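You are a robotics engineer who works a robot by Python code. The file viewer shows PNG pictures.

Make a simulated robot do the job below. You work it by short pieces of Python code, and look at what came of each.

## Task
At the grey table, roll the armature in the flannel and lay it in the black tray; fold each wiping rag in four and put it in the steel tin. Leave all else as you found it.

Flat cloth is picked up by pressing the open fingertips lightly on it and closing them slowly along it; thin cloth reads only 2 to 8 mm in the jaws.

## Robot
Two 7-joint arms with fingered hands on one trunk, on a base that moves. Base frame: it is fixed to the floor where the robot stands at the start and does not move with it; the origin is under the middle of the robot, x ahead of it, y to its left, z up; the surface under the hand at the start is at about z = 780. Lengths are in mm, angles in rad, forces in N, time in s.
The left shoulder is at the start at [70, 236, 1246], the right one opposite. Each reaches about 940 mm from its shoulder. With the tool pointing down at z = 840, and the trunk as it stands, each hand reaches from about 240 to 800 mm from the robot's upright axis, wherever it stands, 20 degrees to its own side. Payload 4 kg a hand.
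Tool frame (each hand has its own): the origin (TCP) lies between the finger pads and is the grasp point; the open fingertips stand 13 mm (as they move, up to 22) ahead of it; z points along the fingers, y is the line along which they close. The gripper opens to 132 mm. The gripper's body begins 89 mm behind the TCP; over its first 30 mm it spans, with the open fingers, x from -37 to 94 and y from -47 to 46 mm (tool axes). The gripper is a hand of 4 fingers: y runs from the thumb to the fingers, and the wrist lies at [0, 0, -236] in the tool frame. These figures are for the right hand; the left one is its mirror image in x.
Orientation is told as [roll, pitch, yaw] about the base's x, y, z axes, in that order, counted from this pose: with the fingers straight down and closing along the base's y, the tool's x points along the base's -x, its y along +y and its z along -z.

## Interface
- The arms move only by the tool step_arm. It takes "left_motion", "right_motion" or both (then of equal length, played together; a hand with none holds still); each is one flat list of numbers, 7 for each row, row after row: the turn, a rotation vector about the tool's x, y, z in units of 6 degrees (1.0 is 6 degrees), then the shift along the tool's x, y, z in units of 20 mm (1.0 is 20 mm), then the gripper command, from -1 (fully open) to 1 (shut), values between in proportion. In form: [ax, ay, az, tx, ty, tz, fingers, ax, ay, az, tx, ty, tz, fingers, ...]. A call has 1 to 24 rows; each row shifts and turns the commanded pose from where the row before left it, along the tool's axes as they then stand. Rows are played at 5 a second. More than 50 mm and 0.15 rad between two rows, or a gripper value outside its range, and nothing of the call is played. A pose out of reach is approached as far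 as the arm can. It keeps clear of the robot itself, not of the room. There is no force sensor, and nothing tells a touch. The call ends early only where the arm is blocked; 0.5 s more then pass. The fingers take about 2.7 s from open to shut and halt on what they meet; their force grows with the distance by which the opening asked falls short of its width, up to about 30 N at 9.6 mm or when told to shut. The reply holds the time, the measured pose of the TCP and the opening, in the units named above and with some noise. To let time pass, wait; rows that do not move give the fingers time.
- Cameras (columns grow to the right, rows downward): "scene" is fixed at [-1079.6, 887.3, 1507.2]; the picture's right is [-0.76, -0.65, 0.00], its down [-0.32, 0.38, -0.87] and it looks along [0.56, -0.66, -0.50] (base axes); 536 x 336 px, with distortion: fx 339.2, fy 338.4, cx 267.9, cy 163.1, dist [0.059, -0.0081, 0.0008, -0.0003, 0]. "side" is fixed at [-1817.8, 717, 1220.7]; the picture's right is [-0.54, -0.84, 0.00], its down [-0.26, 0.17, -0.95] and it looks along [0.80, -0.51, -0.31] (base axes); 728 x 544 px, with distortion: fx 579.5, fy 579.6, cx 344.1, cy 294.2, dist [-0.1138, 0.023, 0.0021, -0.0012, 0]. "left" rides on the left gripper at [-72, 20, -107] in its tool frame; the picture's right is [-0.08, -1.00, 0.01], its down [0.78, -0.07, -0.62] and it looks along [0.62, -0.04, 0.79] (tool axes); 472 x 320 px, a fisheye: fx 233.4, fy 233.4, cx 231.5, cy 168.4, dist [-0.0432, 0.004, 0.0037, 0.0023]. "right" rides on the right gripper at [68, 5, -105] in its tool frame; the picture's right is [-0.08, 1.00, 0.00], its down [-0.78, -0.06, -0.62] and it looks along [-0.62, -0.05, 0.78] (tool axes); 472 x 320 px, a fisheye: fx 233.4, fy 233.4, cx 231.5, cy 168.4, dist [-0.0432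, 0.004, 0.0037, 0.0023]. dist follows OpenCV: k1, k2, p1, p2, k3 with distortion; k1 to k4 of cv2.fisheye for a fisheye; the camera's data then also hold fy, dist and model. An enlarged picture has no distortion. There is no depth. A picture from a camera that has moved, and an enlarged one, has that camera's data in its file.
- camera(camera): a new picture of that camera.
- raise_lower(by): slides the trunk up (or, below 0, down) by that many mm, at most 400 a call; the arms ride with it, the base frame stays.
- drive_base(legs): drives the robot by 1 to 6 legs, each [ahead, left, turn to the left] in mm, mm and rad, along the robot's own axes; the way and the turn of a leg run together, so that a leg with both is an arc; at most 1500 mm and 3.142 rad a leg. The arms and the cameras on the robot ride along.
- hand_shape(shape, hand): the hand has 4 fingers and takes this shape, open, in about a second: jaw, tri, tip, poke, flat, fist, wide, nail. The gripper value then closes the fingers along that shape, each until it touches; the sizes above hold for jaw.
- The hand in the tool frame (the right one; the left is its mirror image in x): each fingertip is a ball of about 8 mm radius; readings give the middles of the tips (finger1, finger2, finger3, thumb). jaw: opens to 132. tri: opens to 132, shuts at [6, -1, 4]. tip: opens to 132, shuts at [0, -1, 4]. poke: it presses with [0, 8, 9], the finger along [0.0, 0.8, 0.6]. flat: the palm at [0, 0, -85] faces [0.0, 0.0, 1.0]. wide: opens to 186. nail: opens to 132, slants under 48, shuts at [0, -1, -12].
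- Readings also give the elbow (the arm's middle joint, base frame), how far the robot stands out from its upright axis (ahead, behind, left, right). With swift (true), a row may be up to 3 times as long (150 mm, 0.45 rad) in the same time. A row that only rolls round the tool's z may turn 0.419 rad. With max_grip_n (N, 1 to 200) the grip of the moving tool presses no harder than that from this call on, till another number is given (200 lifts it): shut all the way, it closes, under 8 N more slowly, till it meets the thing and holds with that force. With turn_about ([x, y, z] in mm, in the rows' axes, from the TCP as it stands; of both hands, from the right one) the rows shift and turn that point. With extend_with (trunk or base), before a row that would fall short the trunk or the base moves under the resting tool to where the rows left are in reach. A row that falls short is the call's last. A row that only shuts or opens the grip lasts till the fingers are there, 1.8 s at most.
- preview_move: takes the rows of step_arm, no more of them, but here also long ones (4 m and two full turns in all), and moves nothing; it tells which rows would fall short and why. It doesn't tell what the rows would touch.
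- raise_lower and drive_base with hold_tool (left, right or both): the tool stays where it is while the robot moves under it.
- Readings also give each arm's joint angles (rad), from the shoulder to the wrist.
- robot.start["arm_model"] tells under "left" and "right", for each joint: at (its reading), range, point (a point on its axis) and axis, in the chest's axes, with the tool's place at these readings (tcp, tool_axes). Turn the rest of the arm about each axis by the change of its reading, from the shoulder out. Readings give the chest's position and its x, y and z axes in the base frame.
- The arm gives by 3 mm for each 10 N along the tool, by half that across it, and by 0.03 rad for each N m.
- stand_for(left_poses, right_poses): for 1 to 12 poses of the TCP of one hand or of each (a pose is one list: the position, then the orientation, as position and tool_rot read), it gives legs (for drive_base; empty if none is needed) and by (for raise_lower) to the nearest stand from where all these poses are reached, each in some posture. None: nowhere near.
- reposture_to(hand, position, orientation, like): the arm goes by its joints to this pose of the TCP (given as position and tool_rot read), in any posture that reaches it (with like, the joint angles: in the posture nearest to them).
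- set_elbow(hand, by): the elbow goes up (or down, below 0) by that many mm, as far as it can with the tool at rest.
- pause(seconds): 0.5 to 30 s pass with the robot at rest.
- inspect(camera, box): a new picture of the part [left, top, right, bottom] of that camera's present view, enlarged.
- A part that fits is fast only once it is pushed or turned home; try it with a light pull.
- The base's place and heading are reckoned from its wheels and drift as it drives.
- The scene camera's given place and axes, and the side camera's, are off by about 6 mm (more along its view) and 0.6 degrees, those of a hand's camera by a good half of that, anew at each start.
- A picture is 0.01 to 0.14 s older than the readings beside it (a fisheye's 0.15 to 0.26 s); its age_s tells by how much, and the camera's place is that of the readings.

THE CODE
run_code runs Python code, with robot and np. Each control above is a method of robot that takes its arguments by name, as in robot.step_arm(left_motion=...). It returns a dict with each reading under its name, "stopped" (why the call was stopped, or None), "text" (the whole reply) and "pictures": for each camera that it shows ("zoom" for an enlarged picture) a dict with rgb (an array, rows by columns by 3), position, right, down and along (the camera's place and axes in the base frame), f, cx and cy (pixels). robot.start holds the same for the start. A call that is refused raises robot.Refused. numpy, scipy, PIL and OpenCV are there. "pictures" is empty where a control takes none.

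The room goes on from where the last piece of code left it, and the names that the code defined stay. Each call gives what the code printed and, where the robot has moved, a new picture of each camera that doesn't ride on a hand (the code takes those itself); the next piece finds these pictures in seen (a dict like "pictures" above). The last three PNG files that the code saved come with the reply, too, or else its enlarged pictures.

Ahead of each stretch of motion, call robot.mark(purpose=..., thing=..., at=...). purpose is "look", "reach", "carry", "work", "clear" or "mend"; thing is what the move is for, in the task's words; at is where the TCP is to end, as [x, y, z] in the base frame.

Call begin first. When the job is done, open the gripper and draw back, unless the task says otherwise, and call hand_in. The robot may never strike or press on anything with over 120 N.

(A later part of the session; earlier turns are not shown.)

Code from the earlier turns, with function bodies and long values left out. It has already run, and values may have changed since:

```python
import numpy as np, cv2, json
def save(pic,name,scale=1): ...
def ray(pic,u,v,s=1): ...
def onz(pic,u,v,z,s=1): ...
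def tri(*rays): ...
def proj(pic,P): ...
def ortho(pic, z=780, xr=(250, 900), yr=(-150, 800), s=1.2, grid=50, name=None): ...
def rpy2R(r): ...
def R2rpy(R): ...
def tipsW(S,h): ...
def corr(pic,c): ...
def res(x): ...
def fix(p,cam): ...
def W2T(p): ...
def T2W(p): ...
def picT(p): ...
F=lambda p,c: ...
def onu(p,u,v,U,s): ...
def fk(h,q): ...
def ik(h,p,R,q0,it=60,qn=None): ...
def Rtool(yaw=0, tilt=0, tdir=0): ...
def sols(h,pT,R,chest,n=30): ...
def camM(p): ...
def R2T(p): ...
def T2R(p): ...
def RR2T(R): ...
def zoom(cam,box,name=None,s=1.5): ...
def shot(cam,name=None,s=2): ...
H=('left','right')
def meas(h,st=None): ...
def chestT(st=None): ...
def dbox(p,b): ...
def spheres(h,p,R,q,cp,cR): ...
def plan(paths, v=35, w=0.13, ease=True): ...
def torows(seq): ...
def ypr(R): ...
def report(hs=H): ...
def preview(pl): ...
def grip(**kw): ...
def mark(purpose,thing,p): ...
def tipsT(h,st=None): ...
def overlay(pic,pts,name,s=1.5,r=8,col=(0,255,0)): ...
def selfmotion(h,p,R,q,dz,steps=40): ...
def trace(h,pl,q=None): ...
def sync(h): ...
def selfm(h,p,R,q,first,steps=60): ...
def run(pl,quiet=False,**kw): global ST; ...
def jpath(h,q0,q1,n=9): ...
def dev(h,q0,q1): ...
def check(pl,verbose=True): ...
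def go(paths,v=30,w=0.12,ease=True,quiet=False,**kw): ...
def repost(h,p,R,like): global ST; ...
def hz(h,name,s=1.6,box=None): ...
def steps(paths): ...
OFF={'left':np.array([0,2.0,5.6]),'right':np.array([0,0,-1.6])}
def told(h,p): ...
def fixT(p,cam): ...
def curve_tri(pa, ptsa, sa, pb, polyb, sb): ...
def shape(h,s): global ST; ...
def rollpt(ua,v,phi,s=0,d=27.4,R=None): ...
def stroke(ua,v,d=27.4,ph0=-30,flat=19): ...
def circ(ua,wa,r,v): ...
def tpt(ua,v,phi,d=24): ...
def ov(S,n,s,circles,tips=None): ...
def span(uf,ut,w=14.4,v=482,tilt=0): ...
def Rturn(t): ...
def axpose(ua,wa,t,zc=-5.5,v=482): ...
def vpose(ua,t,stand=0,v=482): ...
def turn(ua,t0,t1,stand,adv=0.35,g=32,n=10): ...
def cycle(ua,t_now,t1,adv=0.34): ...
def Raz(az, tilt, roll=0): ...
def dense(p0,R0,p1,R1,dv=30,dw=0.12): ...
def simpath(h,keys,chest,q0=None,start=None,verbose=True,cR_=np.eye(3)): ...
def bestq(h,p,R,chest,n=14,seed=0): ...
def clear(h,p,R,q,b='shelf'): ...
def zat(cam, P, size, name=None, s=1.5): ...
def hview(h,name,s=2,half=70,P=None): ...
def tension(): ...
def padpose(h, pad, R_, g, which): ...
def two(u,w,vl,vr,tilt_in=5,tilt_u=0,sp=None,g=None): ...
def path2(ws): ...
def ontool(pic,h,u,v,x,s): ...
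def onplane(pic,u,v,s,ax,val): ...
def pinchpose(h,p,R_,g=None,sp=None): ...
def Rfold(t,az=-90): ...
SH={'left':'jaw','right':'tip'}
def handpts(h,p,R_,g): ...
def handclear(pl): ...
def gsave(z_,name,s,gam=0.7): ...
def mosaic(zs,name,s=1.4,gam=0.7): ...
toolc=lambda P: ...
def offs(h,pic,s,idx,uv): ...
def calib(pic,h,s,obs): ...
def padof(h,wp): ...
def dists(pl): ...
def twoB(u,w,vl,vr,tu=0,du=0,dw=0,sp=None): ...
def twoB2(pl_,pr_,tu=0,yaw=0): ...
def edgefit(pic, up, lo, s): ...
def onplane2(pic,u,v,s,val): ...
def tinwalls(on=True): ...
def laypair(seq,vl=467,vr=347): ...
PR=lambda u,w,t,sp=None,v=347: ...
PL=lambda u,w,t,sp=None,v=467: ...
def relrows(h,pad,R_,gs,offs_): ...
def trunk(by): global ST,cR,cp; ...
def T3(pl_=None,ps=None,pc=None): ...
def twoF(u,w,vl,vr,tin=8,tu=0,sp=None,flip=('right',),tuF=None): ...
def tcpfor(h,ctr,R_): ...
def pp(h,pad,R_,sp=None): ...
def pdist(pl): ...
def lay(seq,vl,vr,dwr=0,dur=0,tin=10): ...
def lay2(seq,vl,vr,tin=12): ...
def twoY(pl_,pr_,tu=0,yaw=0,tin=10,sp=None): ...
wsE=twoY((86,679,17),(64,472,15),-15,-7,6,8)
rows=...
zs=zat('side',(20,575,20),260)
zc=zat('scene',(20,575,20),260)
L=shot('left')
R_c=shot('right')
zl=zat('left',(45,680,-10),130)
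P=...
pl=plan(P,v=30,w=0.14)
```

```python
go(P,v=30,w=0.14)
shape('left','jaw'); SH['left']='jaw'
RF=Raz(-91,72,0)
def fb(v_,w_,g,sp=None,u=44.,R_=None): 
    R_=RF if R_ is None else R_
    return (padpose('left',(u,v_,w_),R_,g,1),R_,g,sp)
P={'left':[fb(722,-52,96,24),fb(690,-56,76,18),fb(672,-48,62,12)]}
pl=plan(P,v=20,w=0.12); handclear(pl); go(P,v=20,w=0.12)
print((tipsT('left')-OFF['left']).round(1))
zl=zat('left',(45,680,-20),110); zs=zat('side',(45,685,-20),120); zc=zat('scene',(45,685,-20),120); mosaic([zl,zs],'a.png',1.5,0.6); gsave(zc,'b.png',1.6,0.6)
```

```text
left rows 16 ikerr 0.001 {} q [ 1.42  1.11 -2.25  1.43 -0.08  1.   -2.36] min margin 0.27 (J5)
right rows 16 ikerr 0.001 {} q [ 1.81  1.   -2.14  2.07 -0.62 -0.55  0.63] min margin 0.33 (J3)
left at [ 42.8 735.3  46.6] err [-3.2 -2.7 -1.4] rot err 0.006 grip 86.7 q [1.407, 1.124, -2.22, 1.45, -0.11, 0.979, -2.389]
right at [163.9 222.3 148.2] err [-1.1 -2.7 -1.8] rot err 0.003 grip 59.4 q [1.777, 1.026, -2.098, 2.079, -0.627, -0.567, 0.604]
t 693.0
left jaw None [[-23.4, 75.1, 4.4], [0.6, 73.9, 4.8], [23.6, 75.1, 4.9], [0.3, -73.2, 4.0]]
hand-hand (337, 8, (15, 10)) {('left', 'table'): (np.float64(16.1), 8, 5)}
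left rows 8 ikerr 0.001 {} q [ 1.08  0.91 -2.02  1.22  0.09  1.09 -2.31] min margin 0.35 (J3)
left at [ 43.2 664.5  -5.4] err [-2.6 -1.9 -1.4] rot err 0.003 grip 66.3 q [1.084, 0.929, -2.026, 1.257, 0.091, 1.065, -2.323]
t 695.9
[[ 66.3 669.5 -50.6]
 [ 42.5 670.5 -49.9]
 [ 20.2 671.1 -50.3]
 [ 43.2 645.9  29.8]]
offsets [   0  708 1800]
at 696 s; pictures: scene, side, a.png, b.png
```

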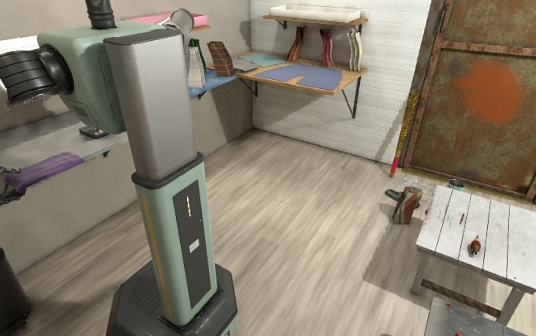

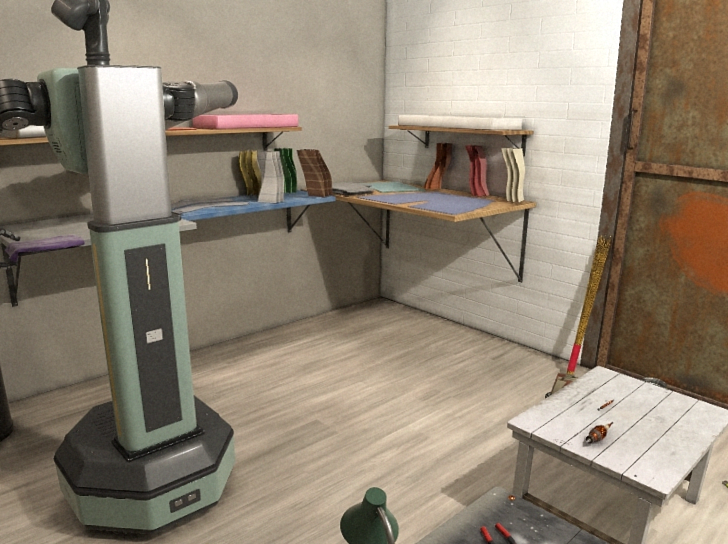

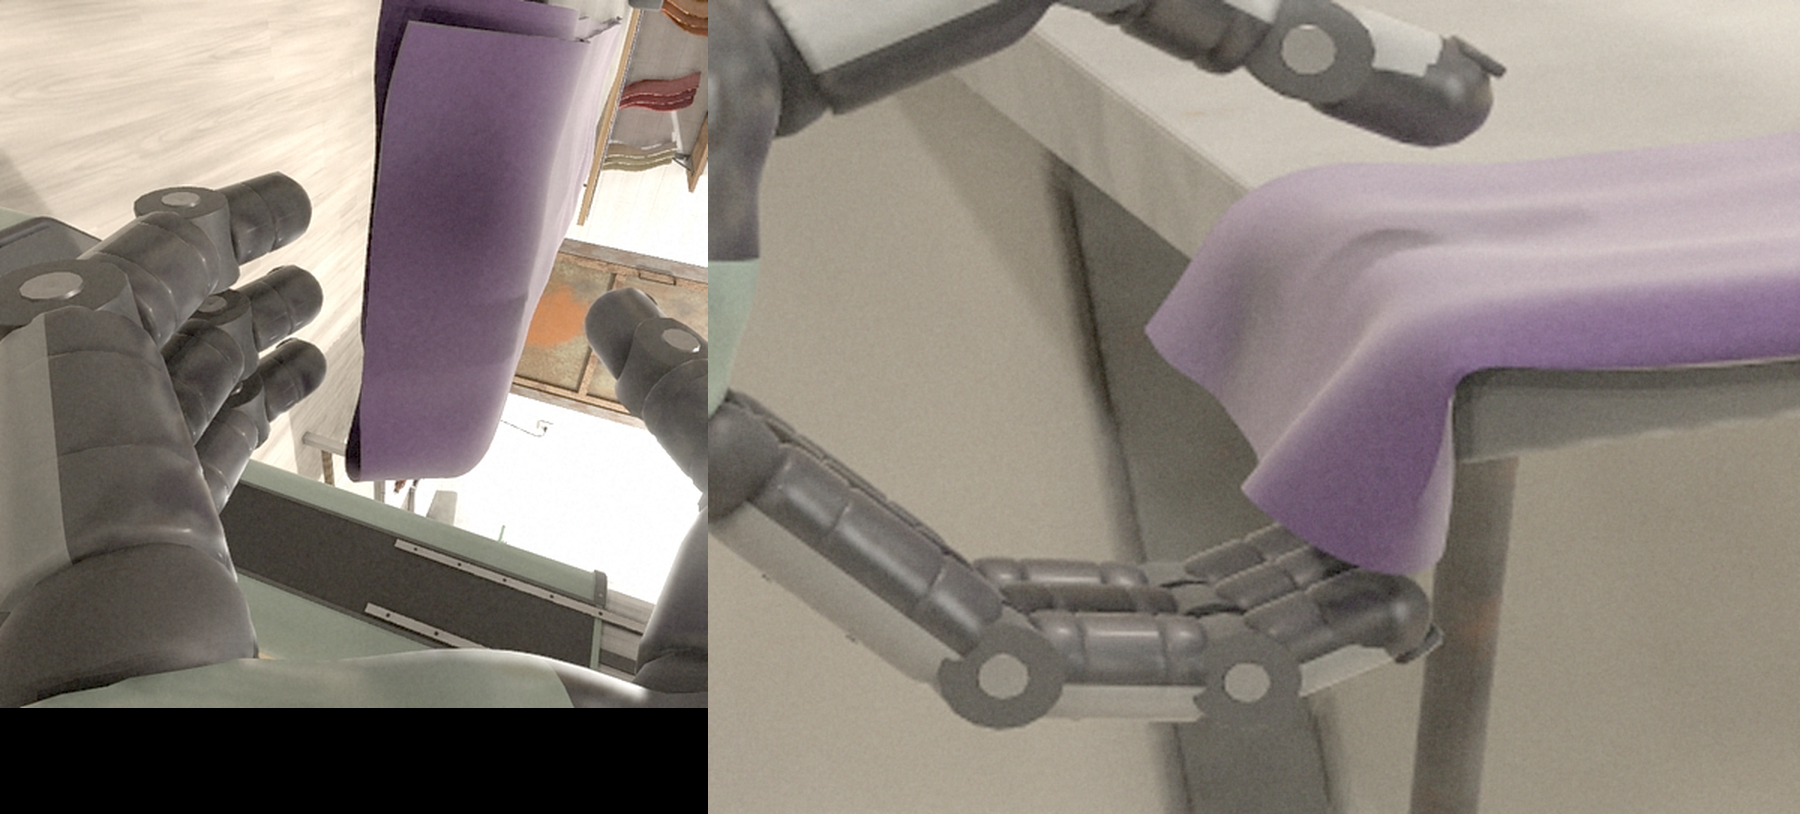

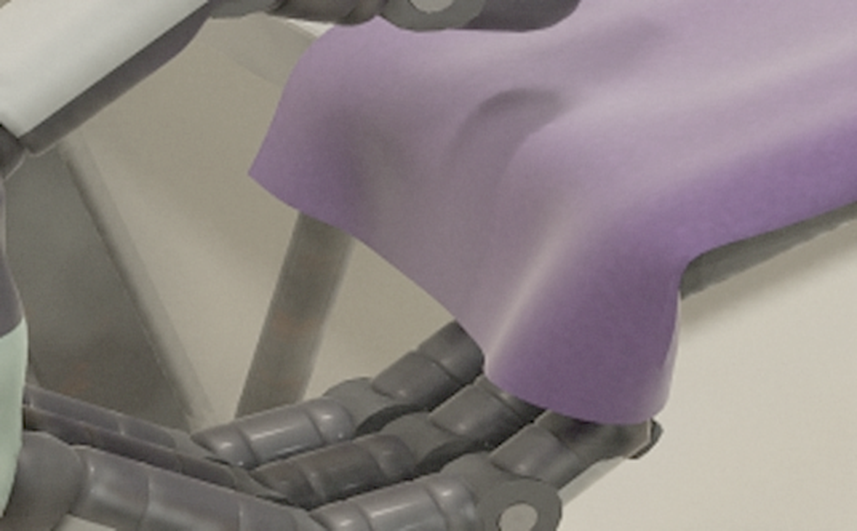

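```python
for px in [(366,330),(372,330),(374,200),(381,200)]: 
    o,d=ray(zl,*px,1.5); print(px,[(o+d*(v_-o[1])/d[1]).round().tolist() for v_ in (686,676)])
P={'left':[fb(663,-40,56,9),fb(664,-32.5,50,7),fb(672,-28.5,46,7),fb(677.5,-20,40,8),fb(680.5,-10,30,8),fb(682,-3.5,20,7)]}
pl=plan(P,v=8,w=0.12); handclear(pl); go(P,v=8,w=0.12,max_grip_n=8)
print((tipsT('left')-OFF['left']).round(1))
zl=zat('left',(45,685,5),100); zs=zat('side',(45,685,0),120); mosaic([zl,zs],'a.png',1.5,0.6)
```

```text
(366, 330) [[55.0, 686.0, -22.0], [47.0, 676.0, -27.0]]
(372, 330) [[56.0, 686.0, -21.0], [48.0, 676.0, -26.0]]
(374, 200) [[81.0, 686.0, -20.0], [76.0, 676.0, -25.0]]
(381, 200) [[81.0, 686.0, -19.0], [77.0, 676.0, -24.0]]
hand-hand (330, 2, (15, 10)) {('left', 'table'): (np.float64(-1.3), 3, 5)}
left rows 8 ikerr 0.000 {} q [ 1.14  0.97 -2.04  1.28  0.06  1.1  -2.31] min margin 0.53 (J3)
left at [ 43.3 680.5  18.5] err [-2.6 -2.5 -2. ] rot err 0.002 grip 24.6 q [1.148, 0.986, -2.051, 1.309, 0.063, 1.08, -2.325]
t 698.0
[[ 66.1 678.7  -7.1]
 [ 43.4 679.6  -6.9]
 [ 20.2 679.9  -8.2]
 [ 43.4 668.6  33. ]]
offsets [   0  708 1800]
at 698 s; pictures: scene, side, a.png
```

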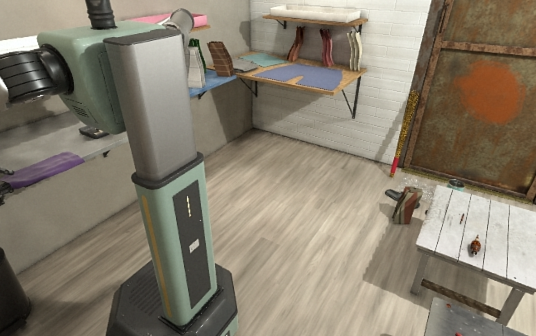

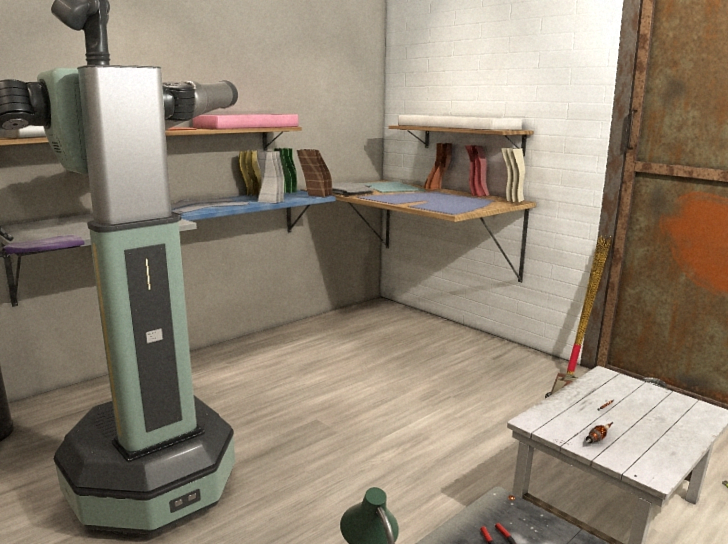

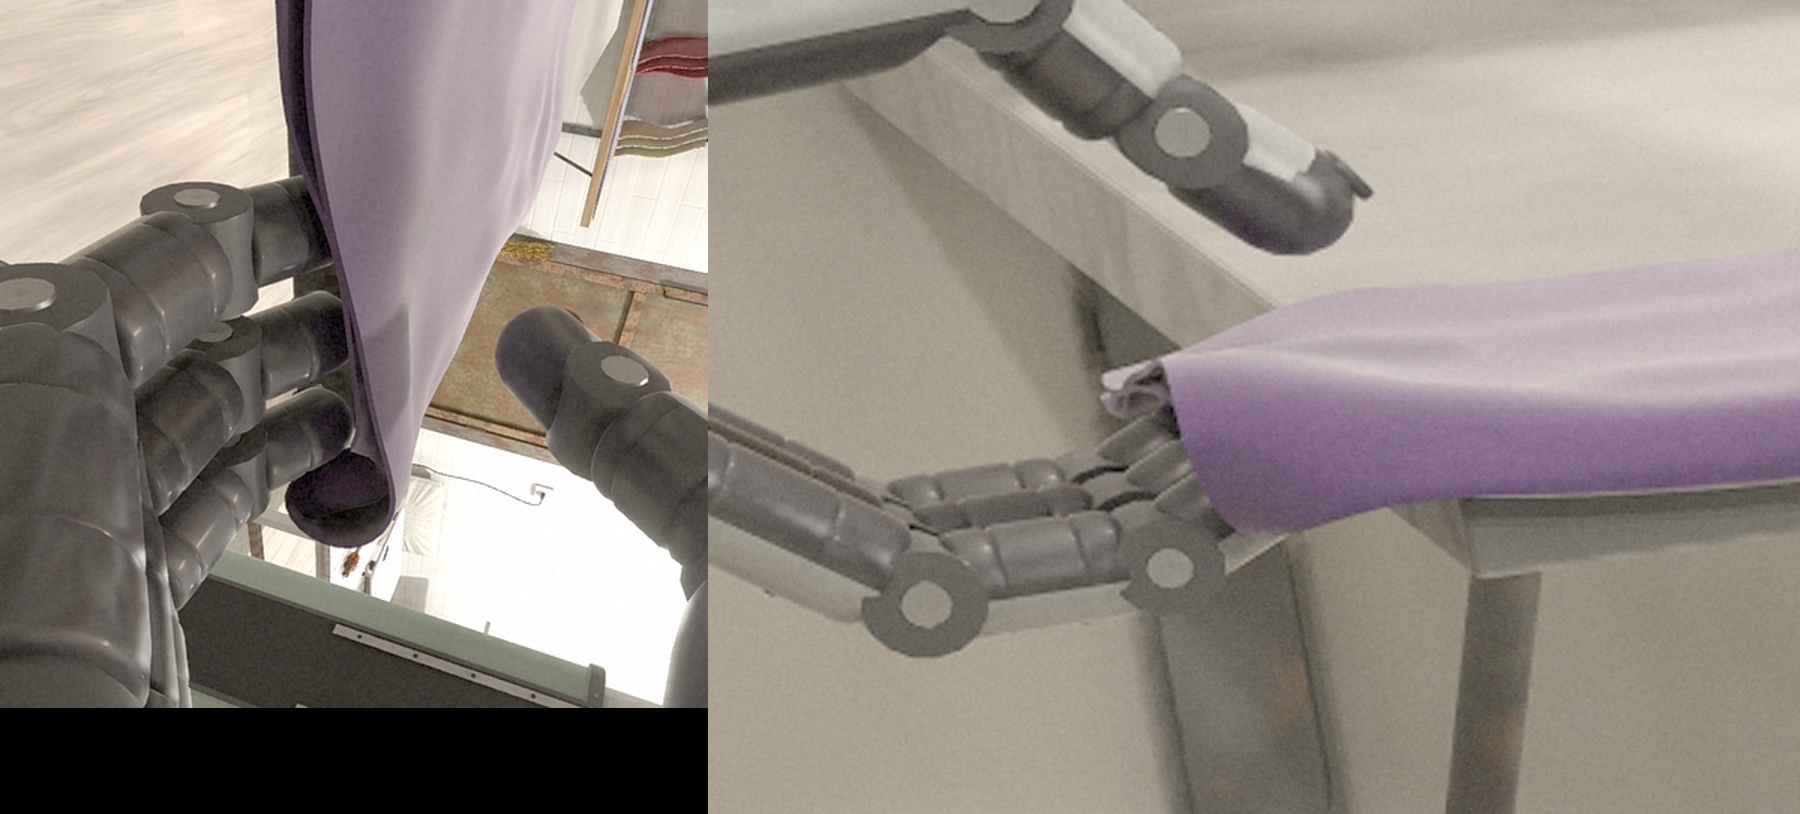

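```python
mark('work','purple rag: second fold',(30,468,22))
pl=steps({'left':[fb(682,-2,10)[:3],fb(682,-1,0)[:3],fb(682,-1,-18)[:1]+(RF,-18),(None,None,-18),(None,None,-18)]})
pl['left'][3]=(padpose('left',(44,682,-1),RF,0,1),RF,-18); pl['left'][4]=pl['left'][3]; pl['left'][5]=pl['left'][3]
run(pl,max_grip_n=8)
t_=tipsT('left')-OFF['left']; print(t_.round(1))
zl=zat('left',(45,685,5),90); zs=zat('side',(45,685,0),100); mosaic([zl,zs],'a.png',1.5,0.6)
```

```text
left at [ 43.4 684.   11.8] err [-2.6 -2.  -1.7] rot err 0.002 grip 0.0 q [1.129, 0.974, -2.044, 1.279, 0.072, 1.094, -2.325]
t 699.5
[[ 66.3 676.    3.7]
 [ 43.5 677.5  -2.8]
 [ 19.6 676.8   2.3]
 [ 43.4 672.6  16.1]]
offsets [   0  708 1800]
at 701 s; pictures: scene, side, a.png
```

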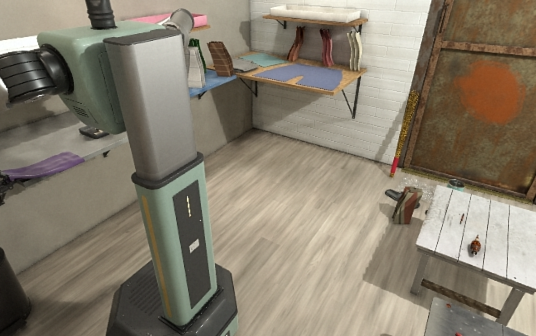

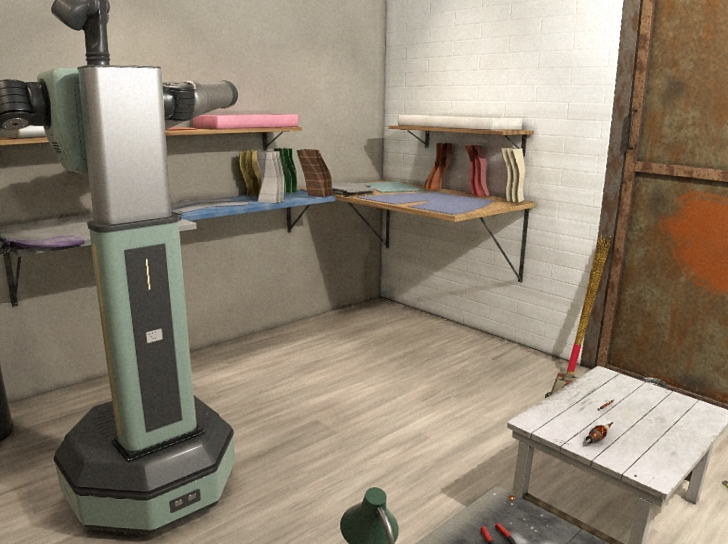

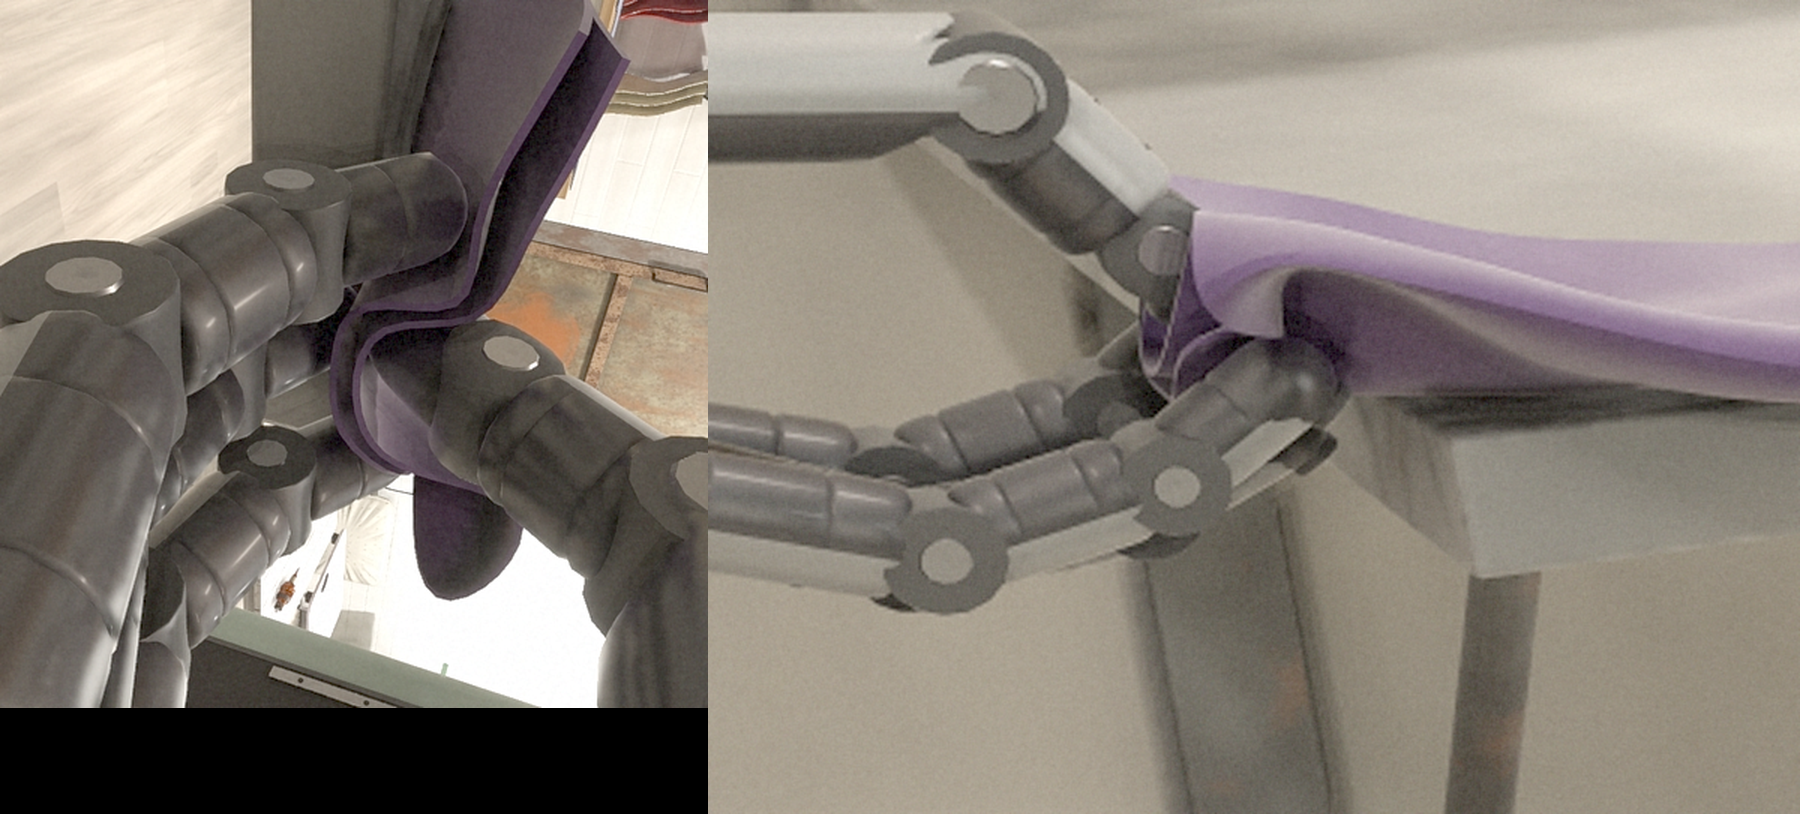

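```python
arc=[(670,40,62,15),(646,73,48,18),(609,93,32,18),(568,98,18,18),(528,82,6,18),(498,56,-4,16),(478,32,-11,11)]
P={'left':[pinchpose('left',(np.interp(v_,[472,675],[32,44]),v_,w_),Raz(-93,t,0),None,sp) for v_,w_,t,sp in arc]}
pl=plan(P,v=18,w=0.12); handclear(pl); print(check(pl))
```

```text
hand-hand (106, 19, (19, 10)) {('left', 'table'): (np.float64(7.4), 1, 5)}
left rows 19 ikerr 0.000 {} q [ 1.78 -0.08 -2.25  1.57 -1.07  0.21 -1.58] min margin 0.26 (J3)
True
at 701 s; pictures: none, as the robot has not moved
```

```python
go(P,v=18,w=0.12)
L=shot('left'); zs=zat('side',(30,510,20),190); zc=zat('scene',(30,510,20),190); gsave(L,'b.png',2.5,0.6); mosaic([zs,zc],'a.png',1.4,0.6)
t_=tipsT('left')-OFF['left']; print(t_.round(1))
```

```text
left rows 19 ikerr 0.000 {} q [ 1.78 -0.08 -2.25  1.57 -1.07  0.21 -1.58] min margin 0.26 (J3)
left at [ 32.  477.6  38.5] err [-2.3 -2.7 -2.1] rot err 0.005 grip 0.0 q [1.721, -0.045, -2.159, 1.573, -1.171, 0.136, -1.602]
t 705.6
offsets [   0 1019 1769]
[[ 54.6 469.3  29.3]
 [ 32.2 486.3  25.7]
 [  9.  474.   28.8]
 [ 31.7 468.3  27.6]]
at 706 s; pictures: scene, side, b.png, a.png
```

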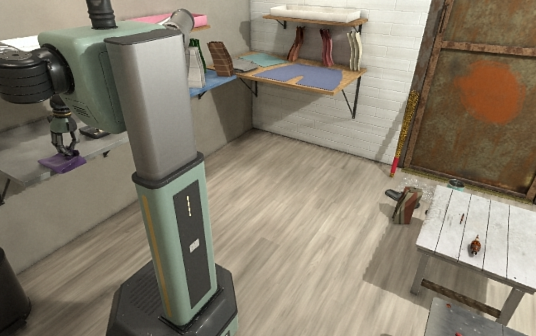

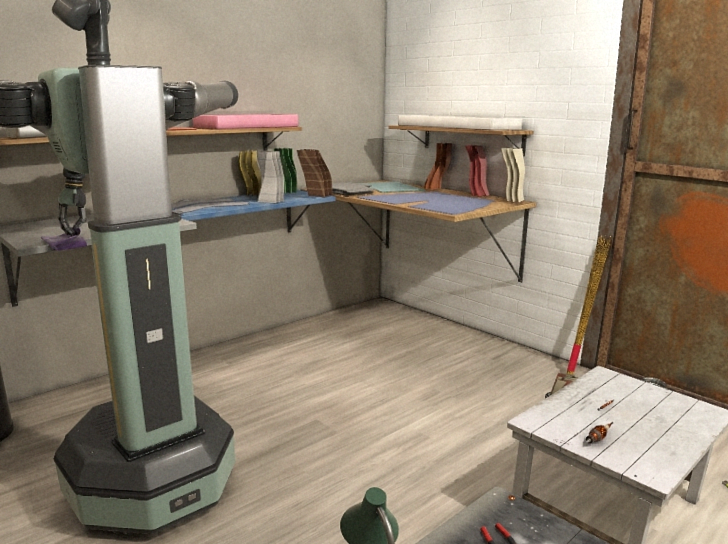

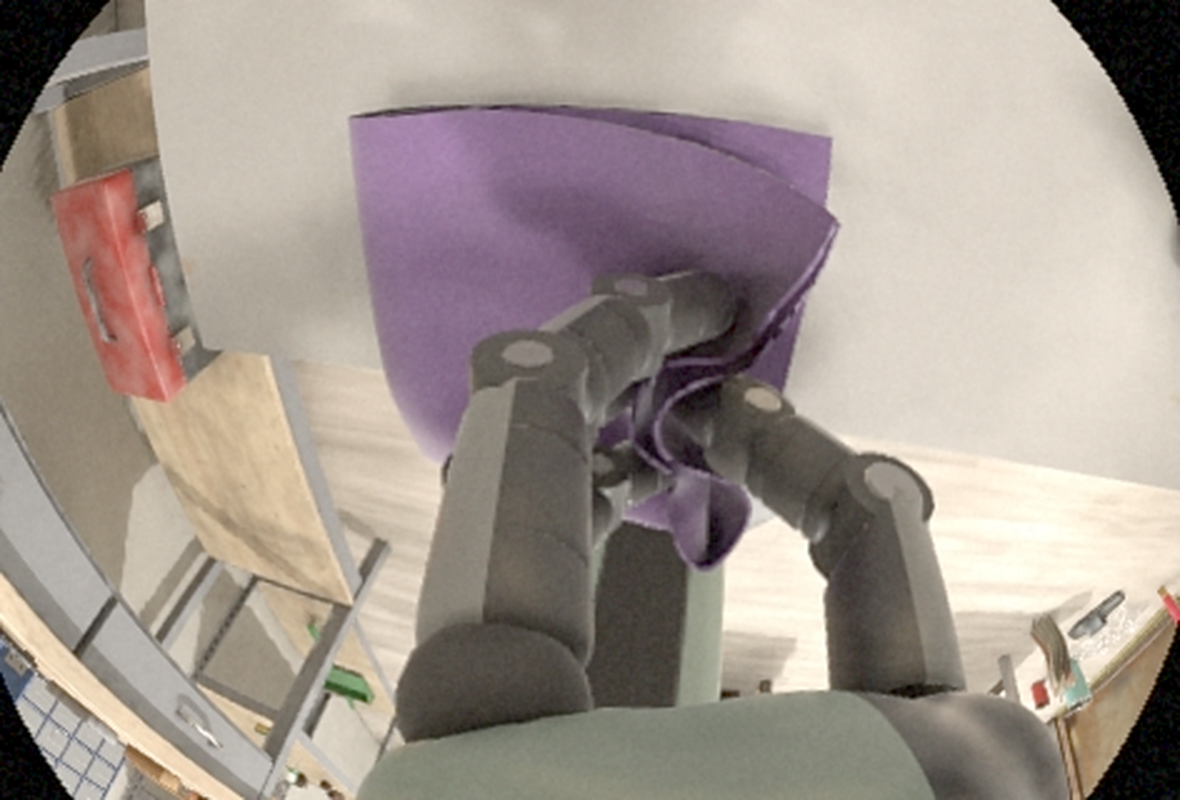

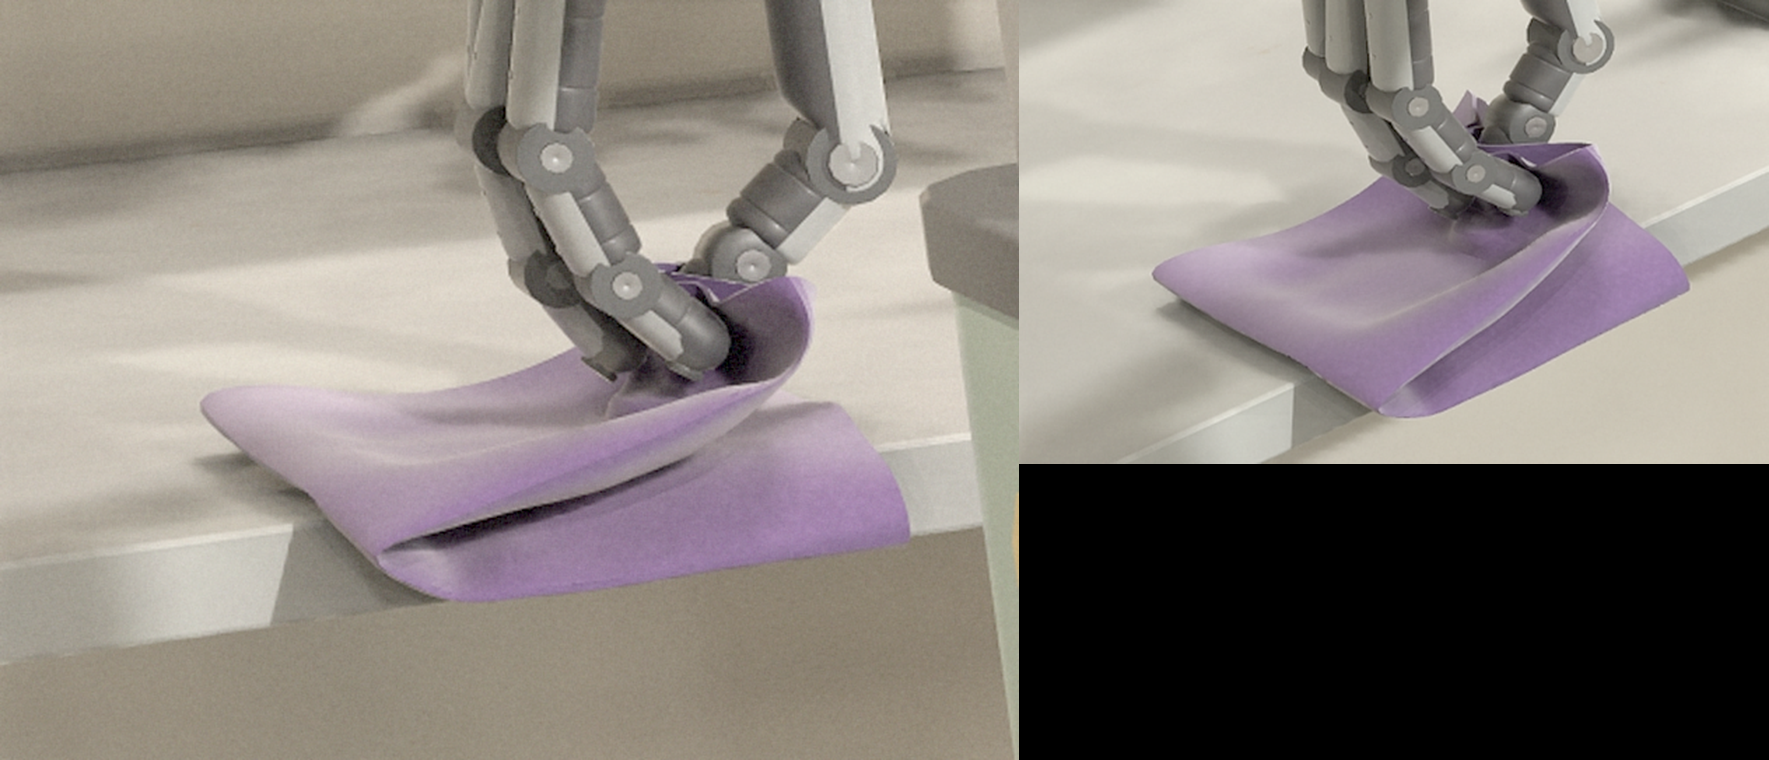

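```python
for nm,px,w_ in [('far-right lower',(832,138),4),('right edge',(826,205),4),('right edge',(790,380),4),('far hem',(600,107),4),('far hem',(480,106),4),('far crease',(352,120),12),('crease',(385,360),10)]: print(nm,onz(L,*px,w_,2.5).round())
print('top far corner',tri(ray(L,838,222,2.5),ray(zc,1468-1019,92,1.4)),'top front',tri(ray(L,705,570,2.5),ray(zs,808,283,1.4)))
print('table front',onz(L,860,440,0,2.5).round(),onz(L,330,365,0,2.5).round())
```

```text
far-right lower [ 93. 445.   4.]
right edge [ 76. 443.   4.]
right edge [ 26. 443.   4.]
far hem [ 93. 499.   4.]
far hem [ 92. 528.   4.]
far crease [ 92. 560.  12.]
crease [ 19. 560.  10.]
top far corner (array([ 79.64, 447.57,  35.43]), [0.4, 0.4]) top front (array([-12.89, 456.13,  42.79]), [3.5, 3.5])
table front [  7. 415.   0.] [  8. 590.   0.]
at 706 s; pictures: none, as the robot has not moved
```

```python
E=pinchpose('left',(32,469,22),Raz(-93,-14,0),None,8)
go({'left':[E]},v=8,w=0.1)
mark('clear','purple rag: let go after the second fold',(32,451,70))
rows=[(E[0]+[0,-dv,dw],E[1],g) for dv,dw,g in zip([0,5,11,16,18,18],[0,1,4,8,18,40],[6,18,30,42,54,58])]
pl=steps({'left':rows}); handclear(pl); run(pl)
L=shot('left'); zs=zat('side',(30,510,20),190); zc=zat('scene',(30,510,20),190); gsave(L,'b.png',2.5,0.6); mosaic([zs,zc],'a.png',1.4,0.6)
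```

```text
left rows 3 ikerr 0.000 {} q [ 1.69 -0.12 -2.19  1.48 -1.2   0.17 -1.63] min margin 0.27 (J5)
left at [ 31.7 468.7  28.7] err [-2.3 -2.3 -1.9] rot err 0.007 grip 0.0 q [1.695, -0.124, -2.18, 1.492, -1.204, 0.155, -1.6]
t 707.4
hand-hand (78, 5, (19, 11)) {('left', 'table'): (np.float64(7.7), 2, 15)}
left at [ 31.4 450.8  68.5] err [-2.5 -2.3 -2.1] rot err 0.010 grip 42.3 q [1.759, -0.145, -2.119, 1.503, -1.258, 0.215, -1.587]
t 709.7
offsets [   0 1019 1769]
at 710 s; pictures: scene, side, b.png, a.png
```

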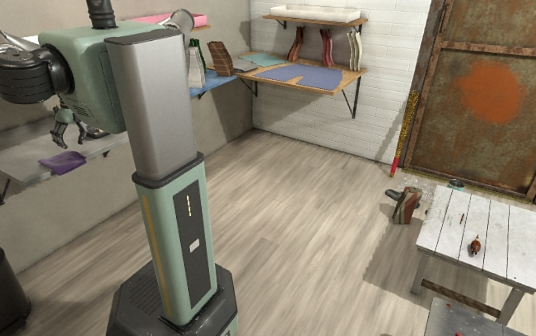

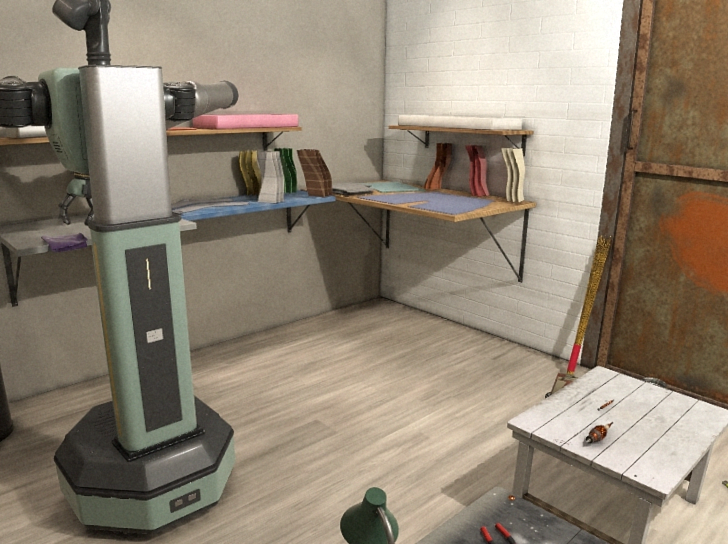

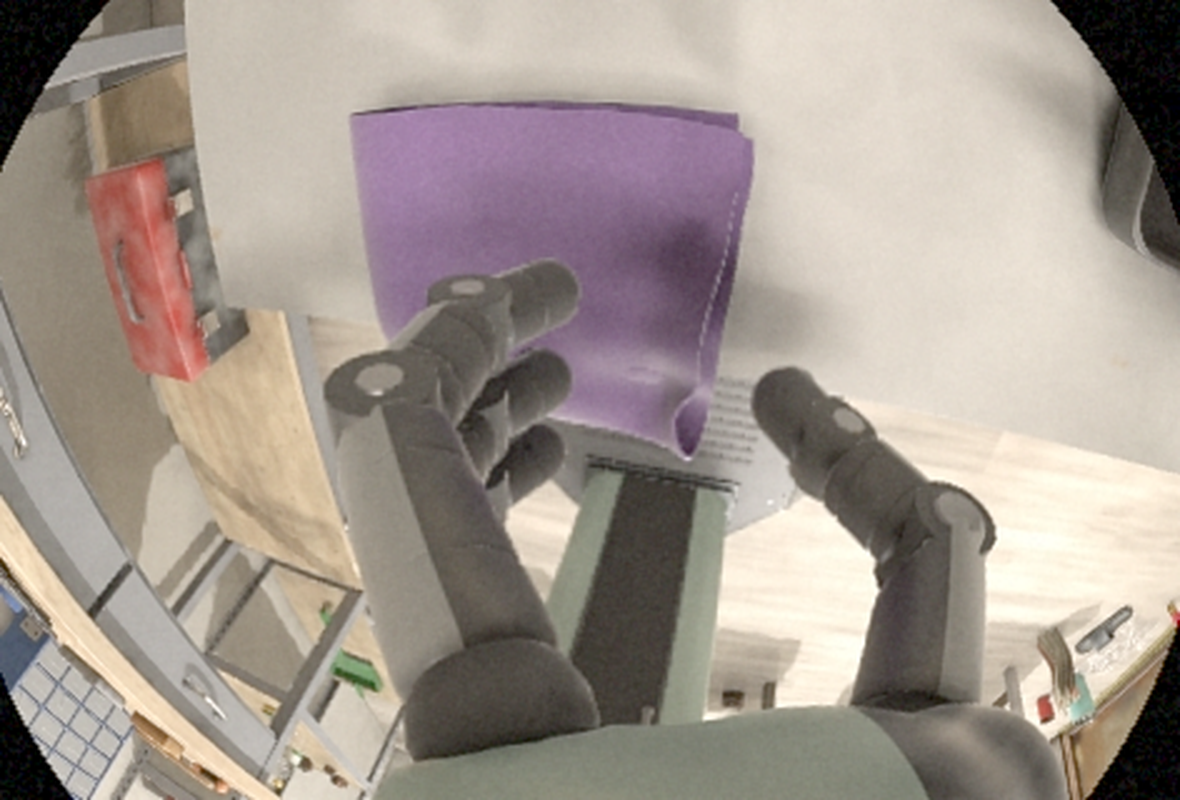

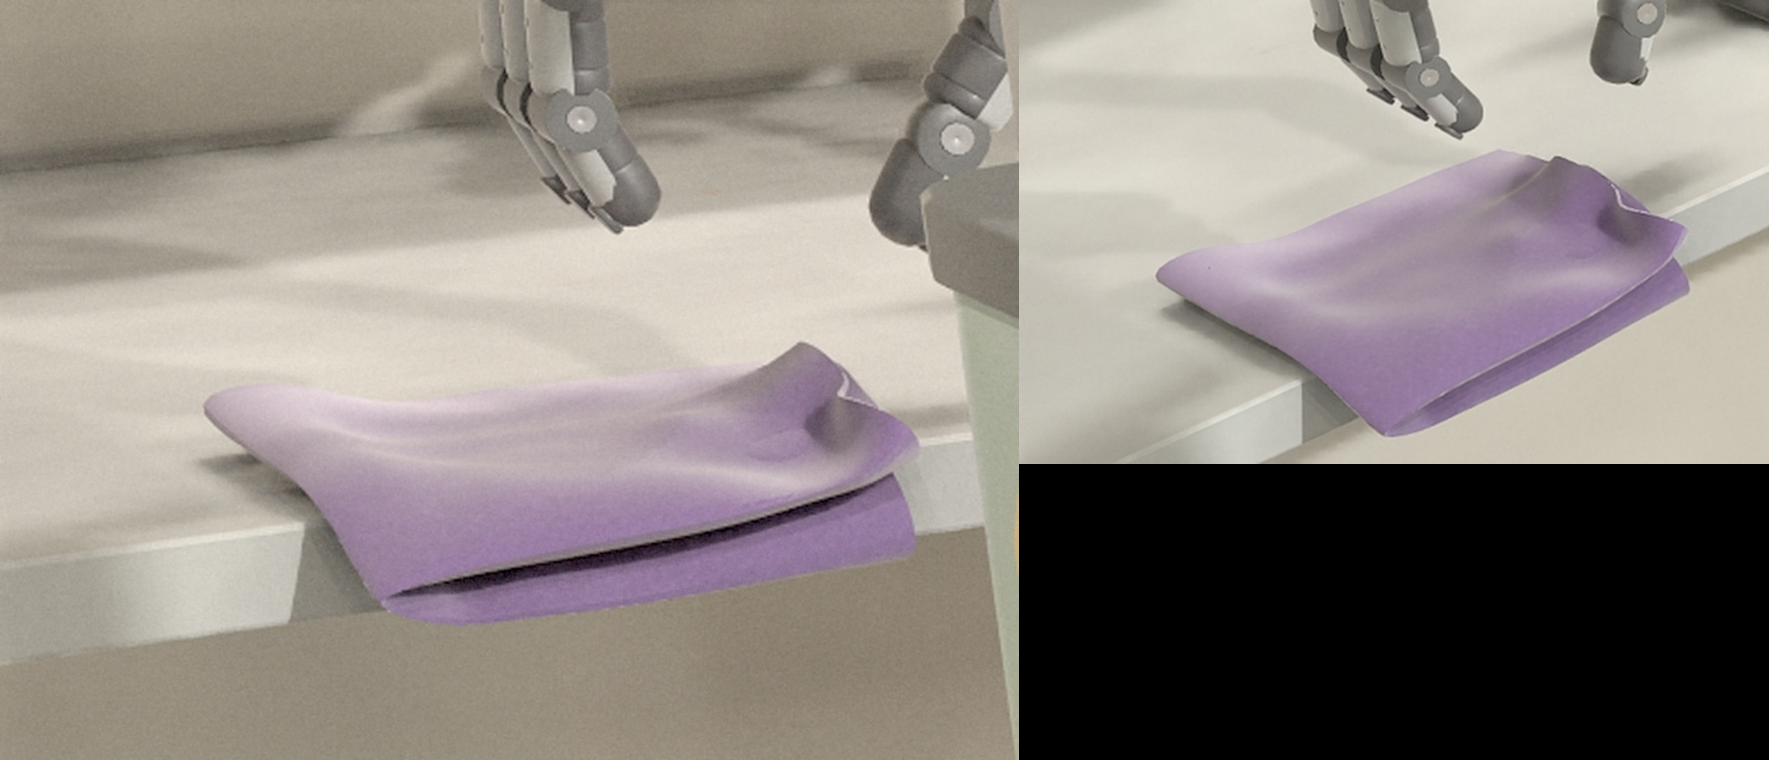

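```python
mark('reach','folded purple rag',(-11,507,7))
RP=Raz(-7,63,0)
def fp(u,w_,g,sp=None,v_=507.,R_=None,h='left'):
    R_=RP if R_ is None else R_
    return (padpose(h,(u,v_,w_),R_,g,1),R_,g,sp)
P={'left':[((-12,475,85),Raz(-60,12,0),66),((-48,500,52),Raz(-24,44,0),80),fp(-62,-40,84,20),fp(-35,-52,78,14),fp(-9,-48,68,11)]}
pl=plan(P,v=22,w=0.14); handclear(pl); print(check(pl)); preview(pl)
print([ (padof('left',a)+a[1][:,1]*(a[2]/2+9)).round().tolist() for a in pl['left']])
```

```text
hand-hand (78, 0, (19, 11)) {('left', 'table'): (np.float64(15.6), 25, 5)}
left rows 25 ikerr 0.001 {} q [ 1.36  0.11 -2.54  2.   -0.33 -1.67 -0.33] min margin 0.02 (J3)
True
every row is in reach
[[34.0, 488.0, 71.0], [29.0, 490.0, 72.0], [18.0, 494.0, 74.0], [7.0, 497.0, 74.0], [-4.0, 500.0, 74.0], [-14.0, 503.0, 72.0], [-23.0, 505.0, 71.0], [-32.0, 506.0, 68.0], [-41.0, 508.0, 65.0], [-49.0, 510.0, 60.0], [-58.0, 511.0, 54.0], [-66.0, 511.0, 46.0], [-72.0, 511.0, 37.0], [-77.0, 511.0, 28.0], [-79.0, 511.0, 19.0], [-80.0, 510.0, 9.0], [-77.0, 509.0, -3.0], [-72.0, 508.0, -17.0], [-66.0, 507.0, -30.0], [-62.0, 507.0, -40.0], [-54.0, 507.0, -46.0], [-42.0, 507.0, -51.0], [-32.0, 507.0, -52.0], [-22.0, 507.0, -50.0], [-13.0, 507.0, -49.0], [-9.0, 507.0, -48.0]]
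at 710 s; pictures: scene, side
```

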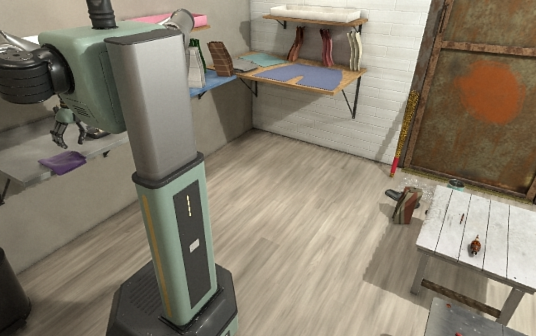

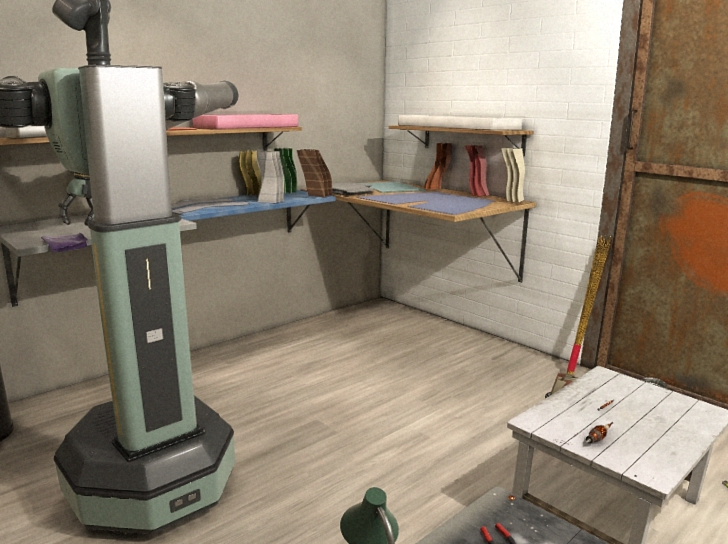

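```python
go(P,v=22,w=0.14)
print((tipsT('left')-OFF['left']).round(1))
zl=zat('left',(-15,507,-15),130); zc=zat('scene',(-15,507,-15),150); mosaic([zl,zc],'a.png',1.7,0.6)
```

```text
left rows 25 ikerr 0.001 {} q [ 1.36  0.11 -2.54  2.   -0.33 -1.67 -0.33] min margin 0.02 (J3)
left at [  6.5 505.9  -5.8] err [-2.3 -2.1 -2.6] rot err 0.007 grip 70.5 q [1.309, 0.141, -2.459, 1.997, -0.536, -1.691, -0.223]
t 715.8
[[ -5.1 529.1 -51. ]
 [ -7.9 505.8 -52. ]
 [-10.9 483.3 -51.9]
 [ 29.4 501.1  26.6]]
offsets [   0  802 1713]
at 716 s; pictures: scene, side, a.png
```

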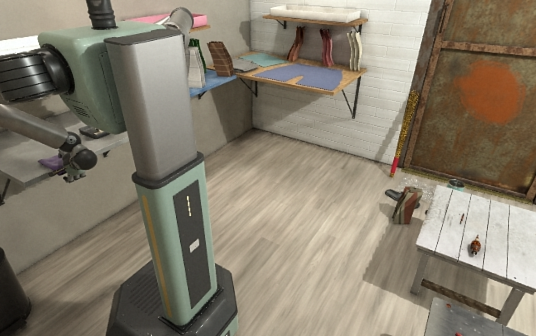

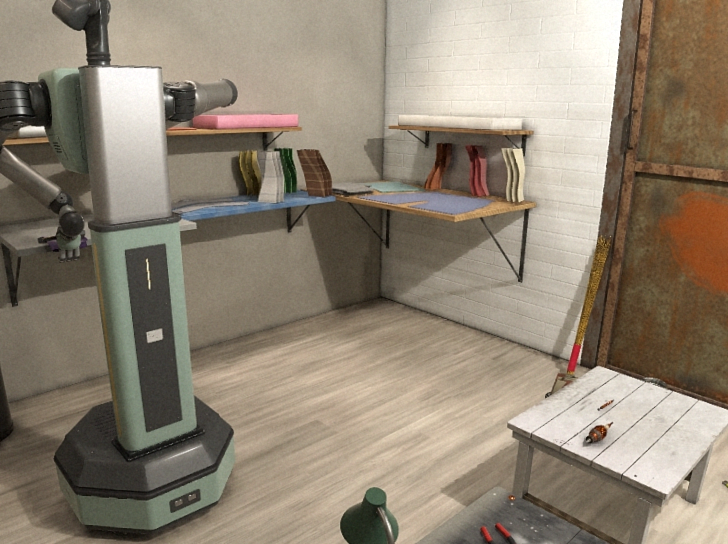

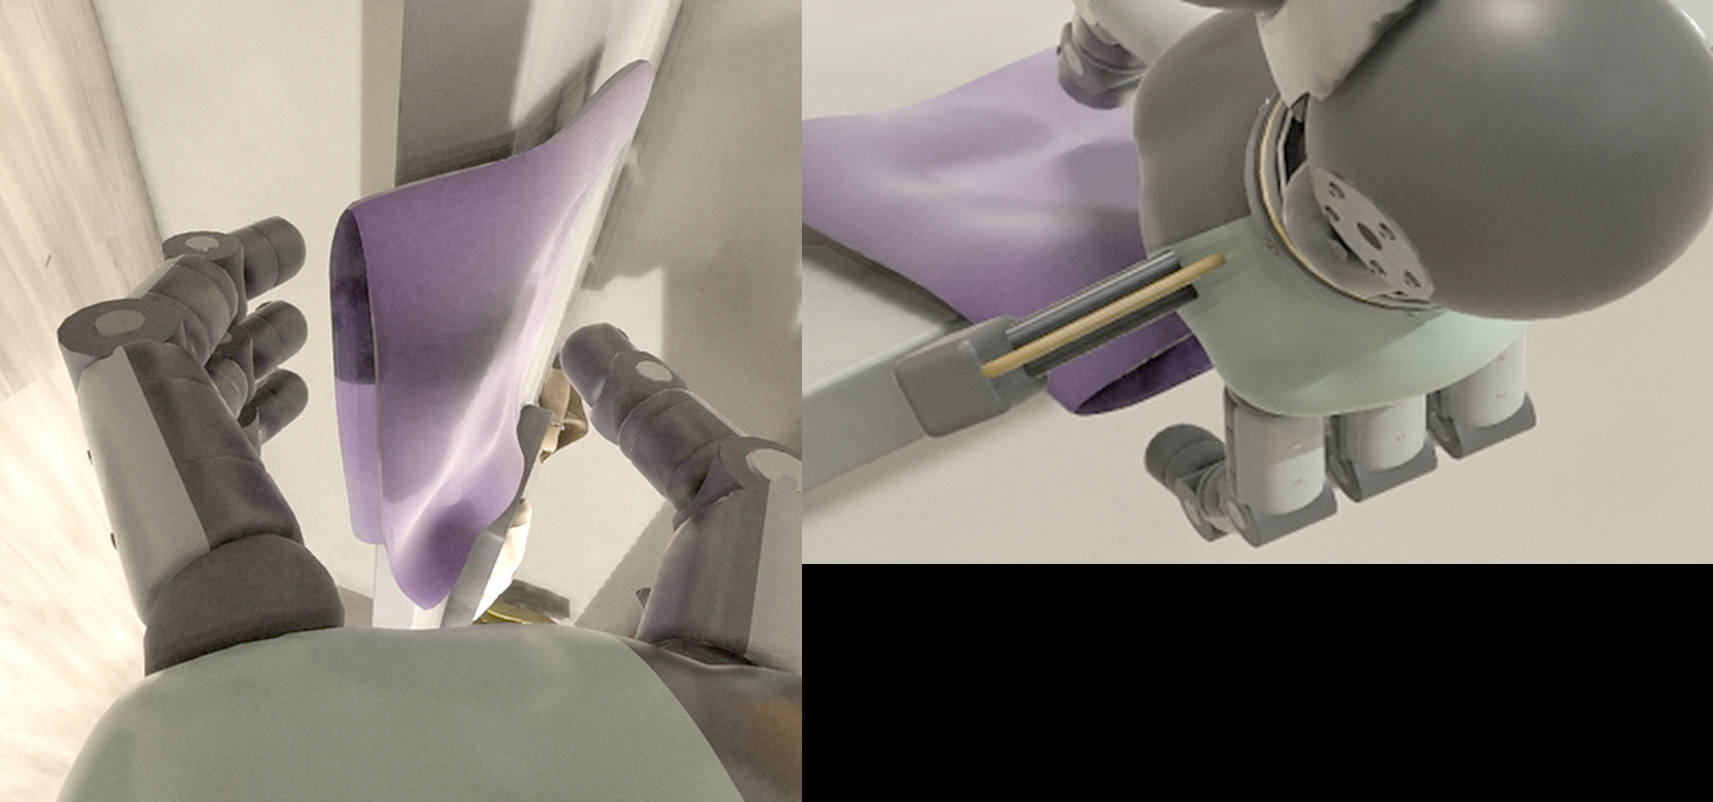

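```python
print('top edge',onz(zl,517,110,0,1.7).round(1),'bottom edge',onz(zl,399,110,-22,1.7).round(1))
print('lower crease',onplane(zl,334,370,1.7,1,507),onplane(zl,336,420,1.7,1,507),'upper crease',onplane(zl,378,400,1.7,1,507),onplane(zl,380,440,1.7,1,507), zl['position'])
print('corner',tri(ray(zl,352,207,1.7),ray(zc,1078-802,412,1.7)))
```

```text
top edge [-10.6 566.4   0. ] bottom edge [ -2.4 561.3 -22. ]
lower crease [-13.9 507.  -30.6] [-27.4 507.  -21.9] upper crease [-17.7 507.  -16.9] [-27.8 507.  -11.1] [-88.22 586.97  18.5 ]
corner (array([-59.89, 571.97,   0.6 ]), [1.2, 1.2])
at 716 s; pictures: none, as the robot has not moved
```

```python
P={'left':[fp(-8,-33,54,8),fp(-14,-23,44,8),fp(-18,-12,32,8),fp(-18.5,-2,20,7)]}
pl=plan(P,v=8,w=0.12); handclear(pl); go(P,v=8,w=0.12,max_grip_n=8)
print((tipsT('left')-OFF['left']).round(1))
zl=zat('left',(-15,507,5),110); zr=zat('right',(-15,507,5),120) if False else None; gsave(zl,'a.png',1.9,0.6)
```

```text
hand-hand (215, 0, (15, 10)) {('left', 'table'): (np.float64(-1.4), 3, 5)}
left rows 6 ikerr 0.001 {} q [ 1.31  0.21 -2.4   2.1  -0.54 -1.75 -0.29] min margin 0.10 (J3)
left at [-14.6 507.7  18.9] err [-3.1 -1.7 -2.5] rot err 0.006 grip 22.5 q [1.288, 0.209, -2.396, 2.101, -0.541, -1.772, -0.3]
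t 717.5
[[-16.5 529.   -5.8]
 [-18.8 506.4  -6.1]
 [-22.3 482.8  -5.8]
 [ -1.6 504.5  30.7]]
at 717 s; pictures: scene, side, a.png
```

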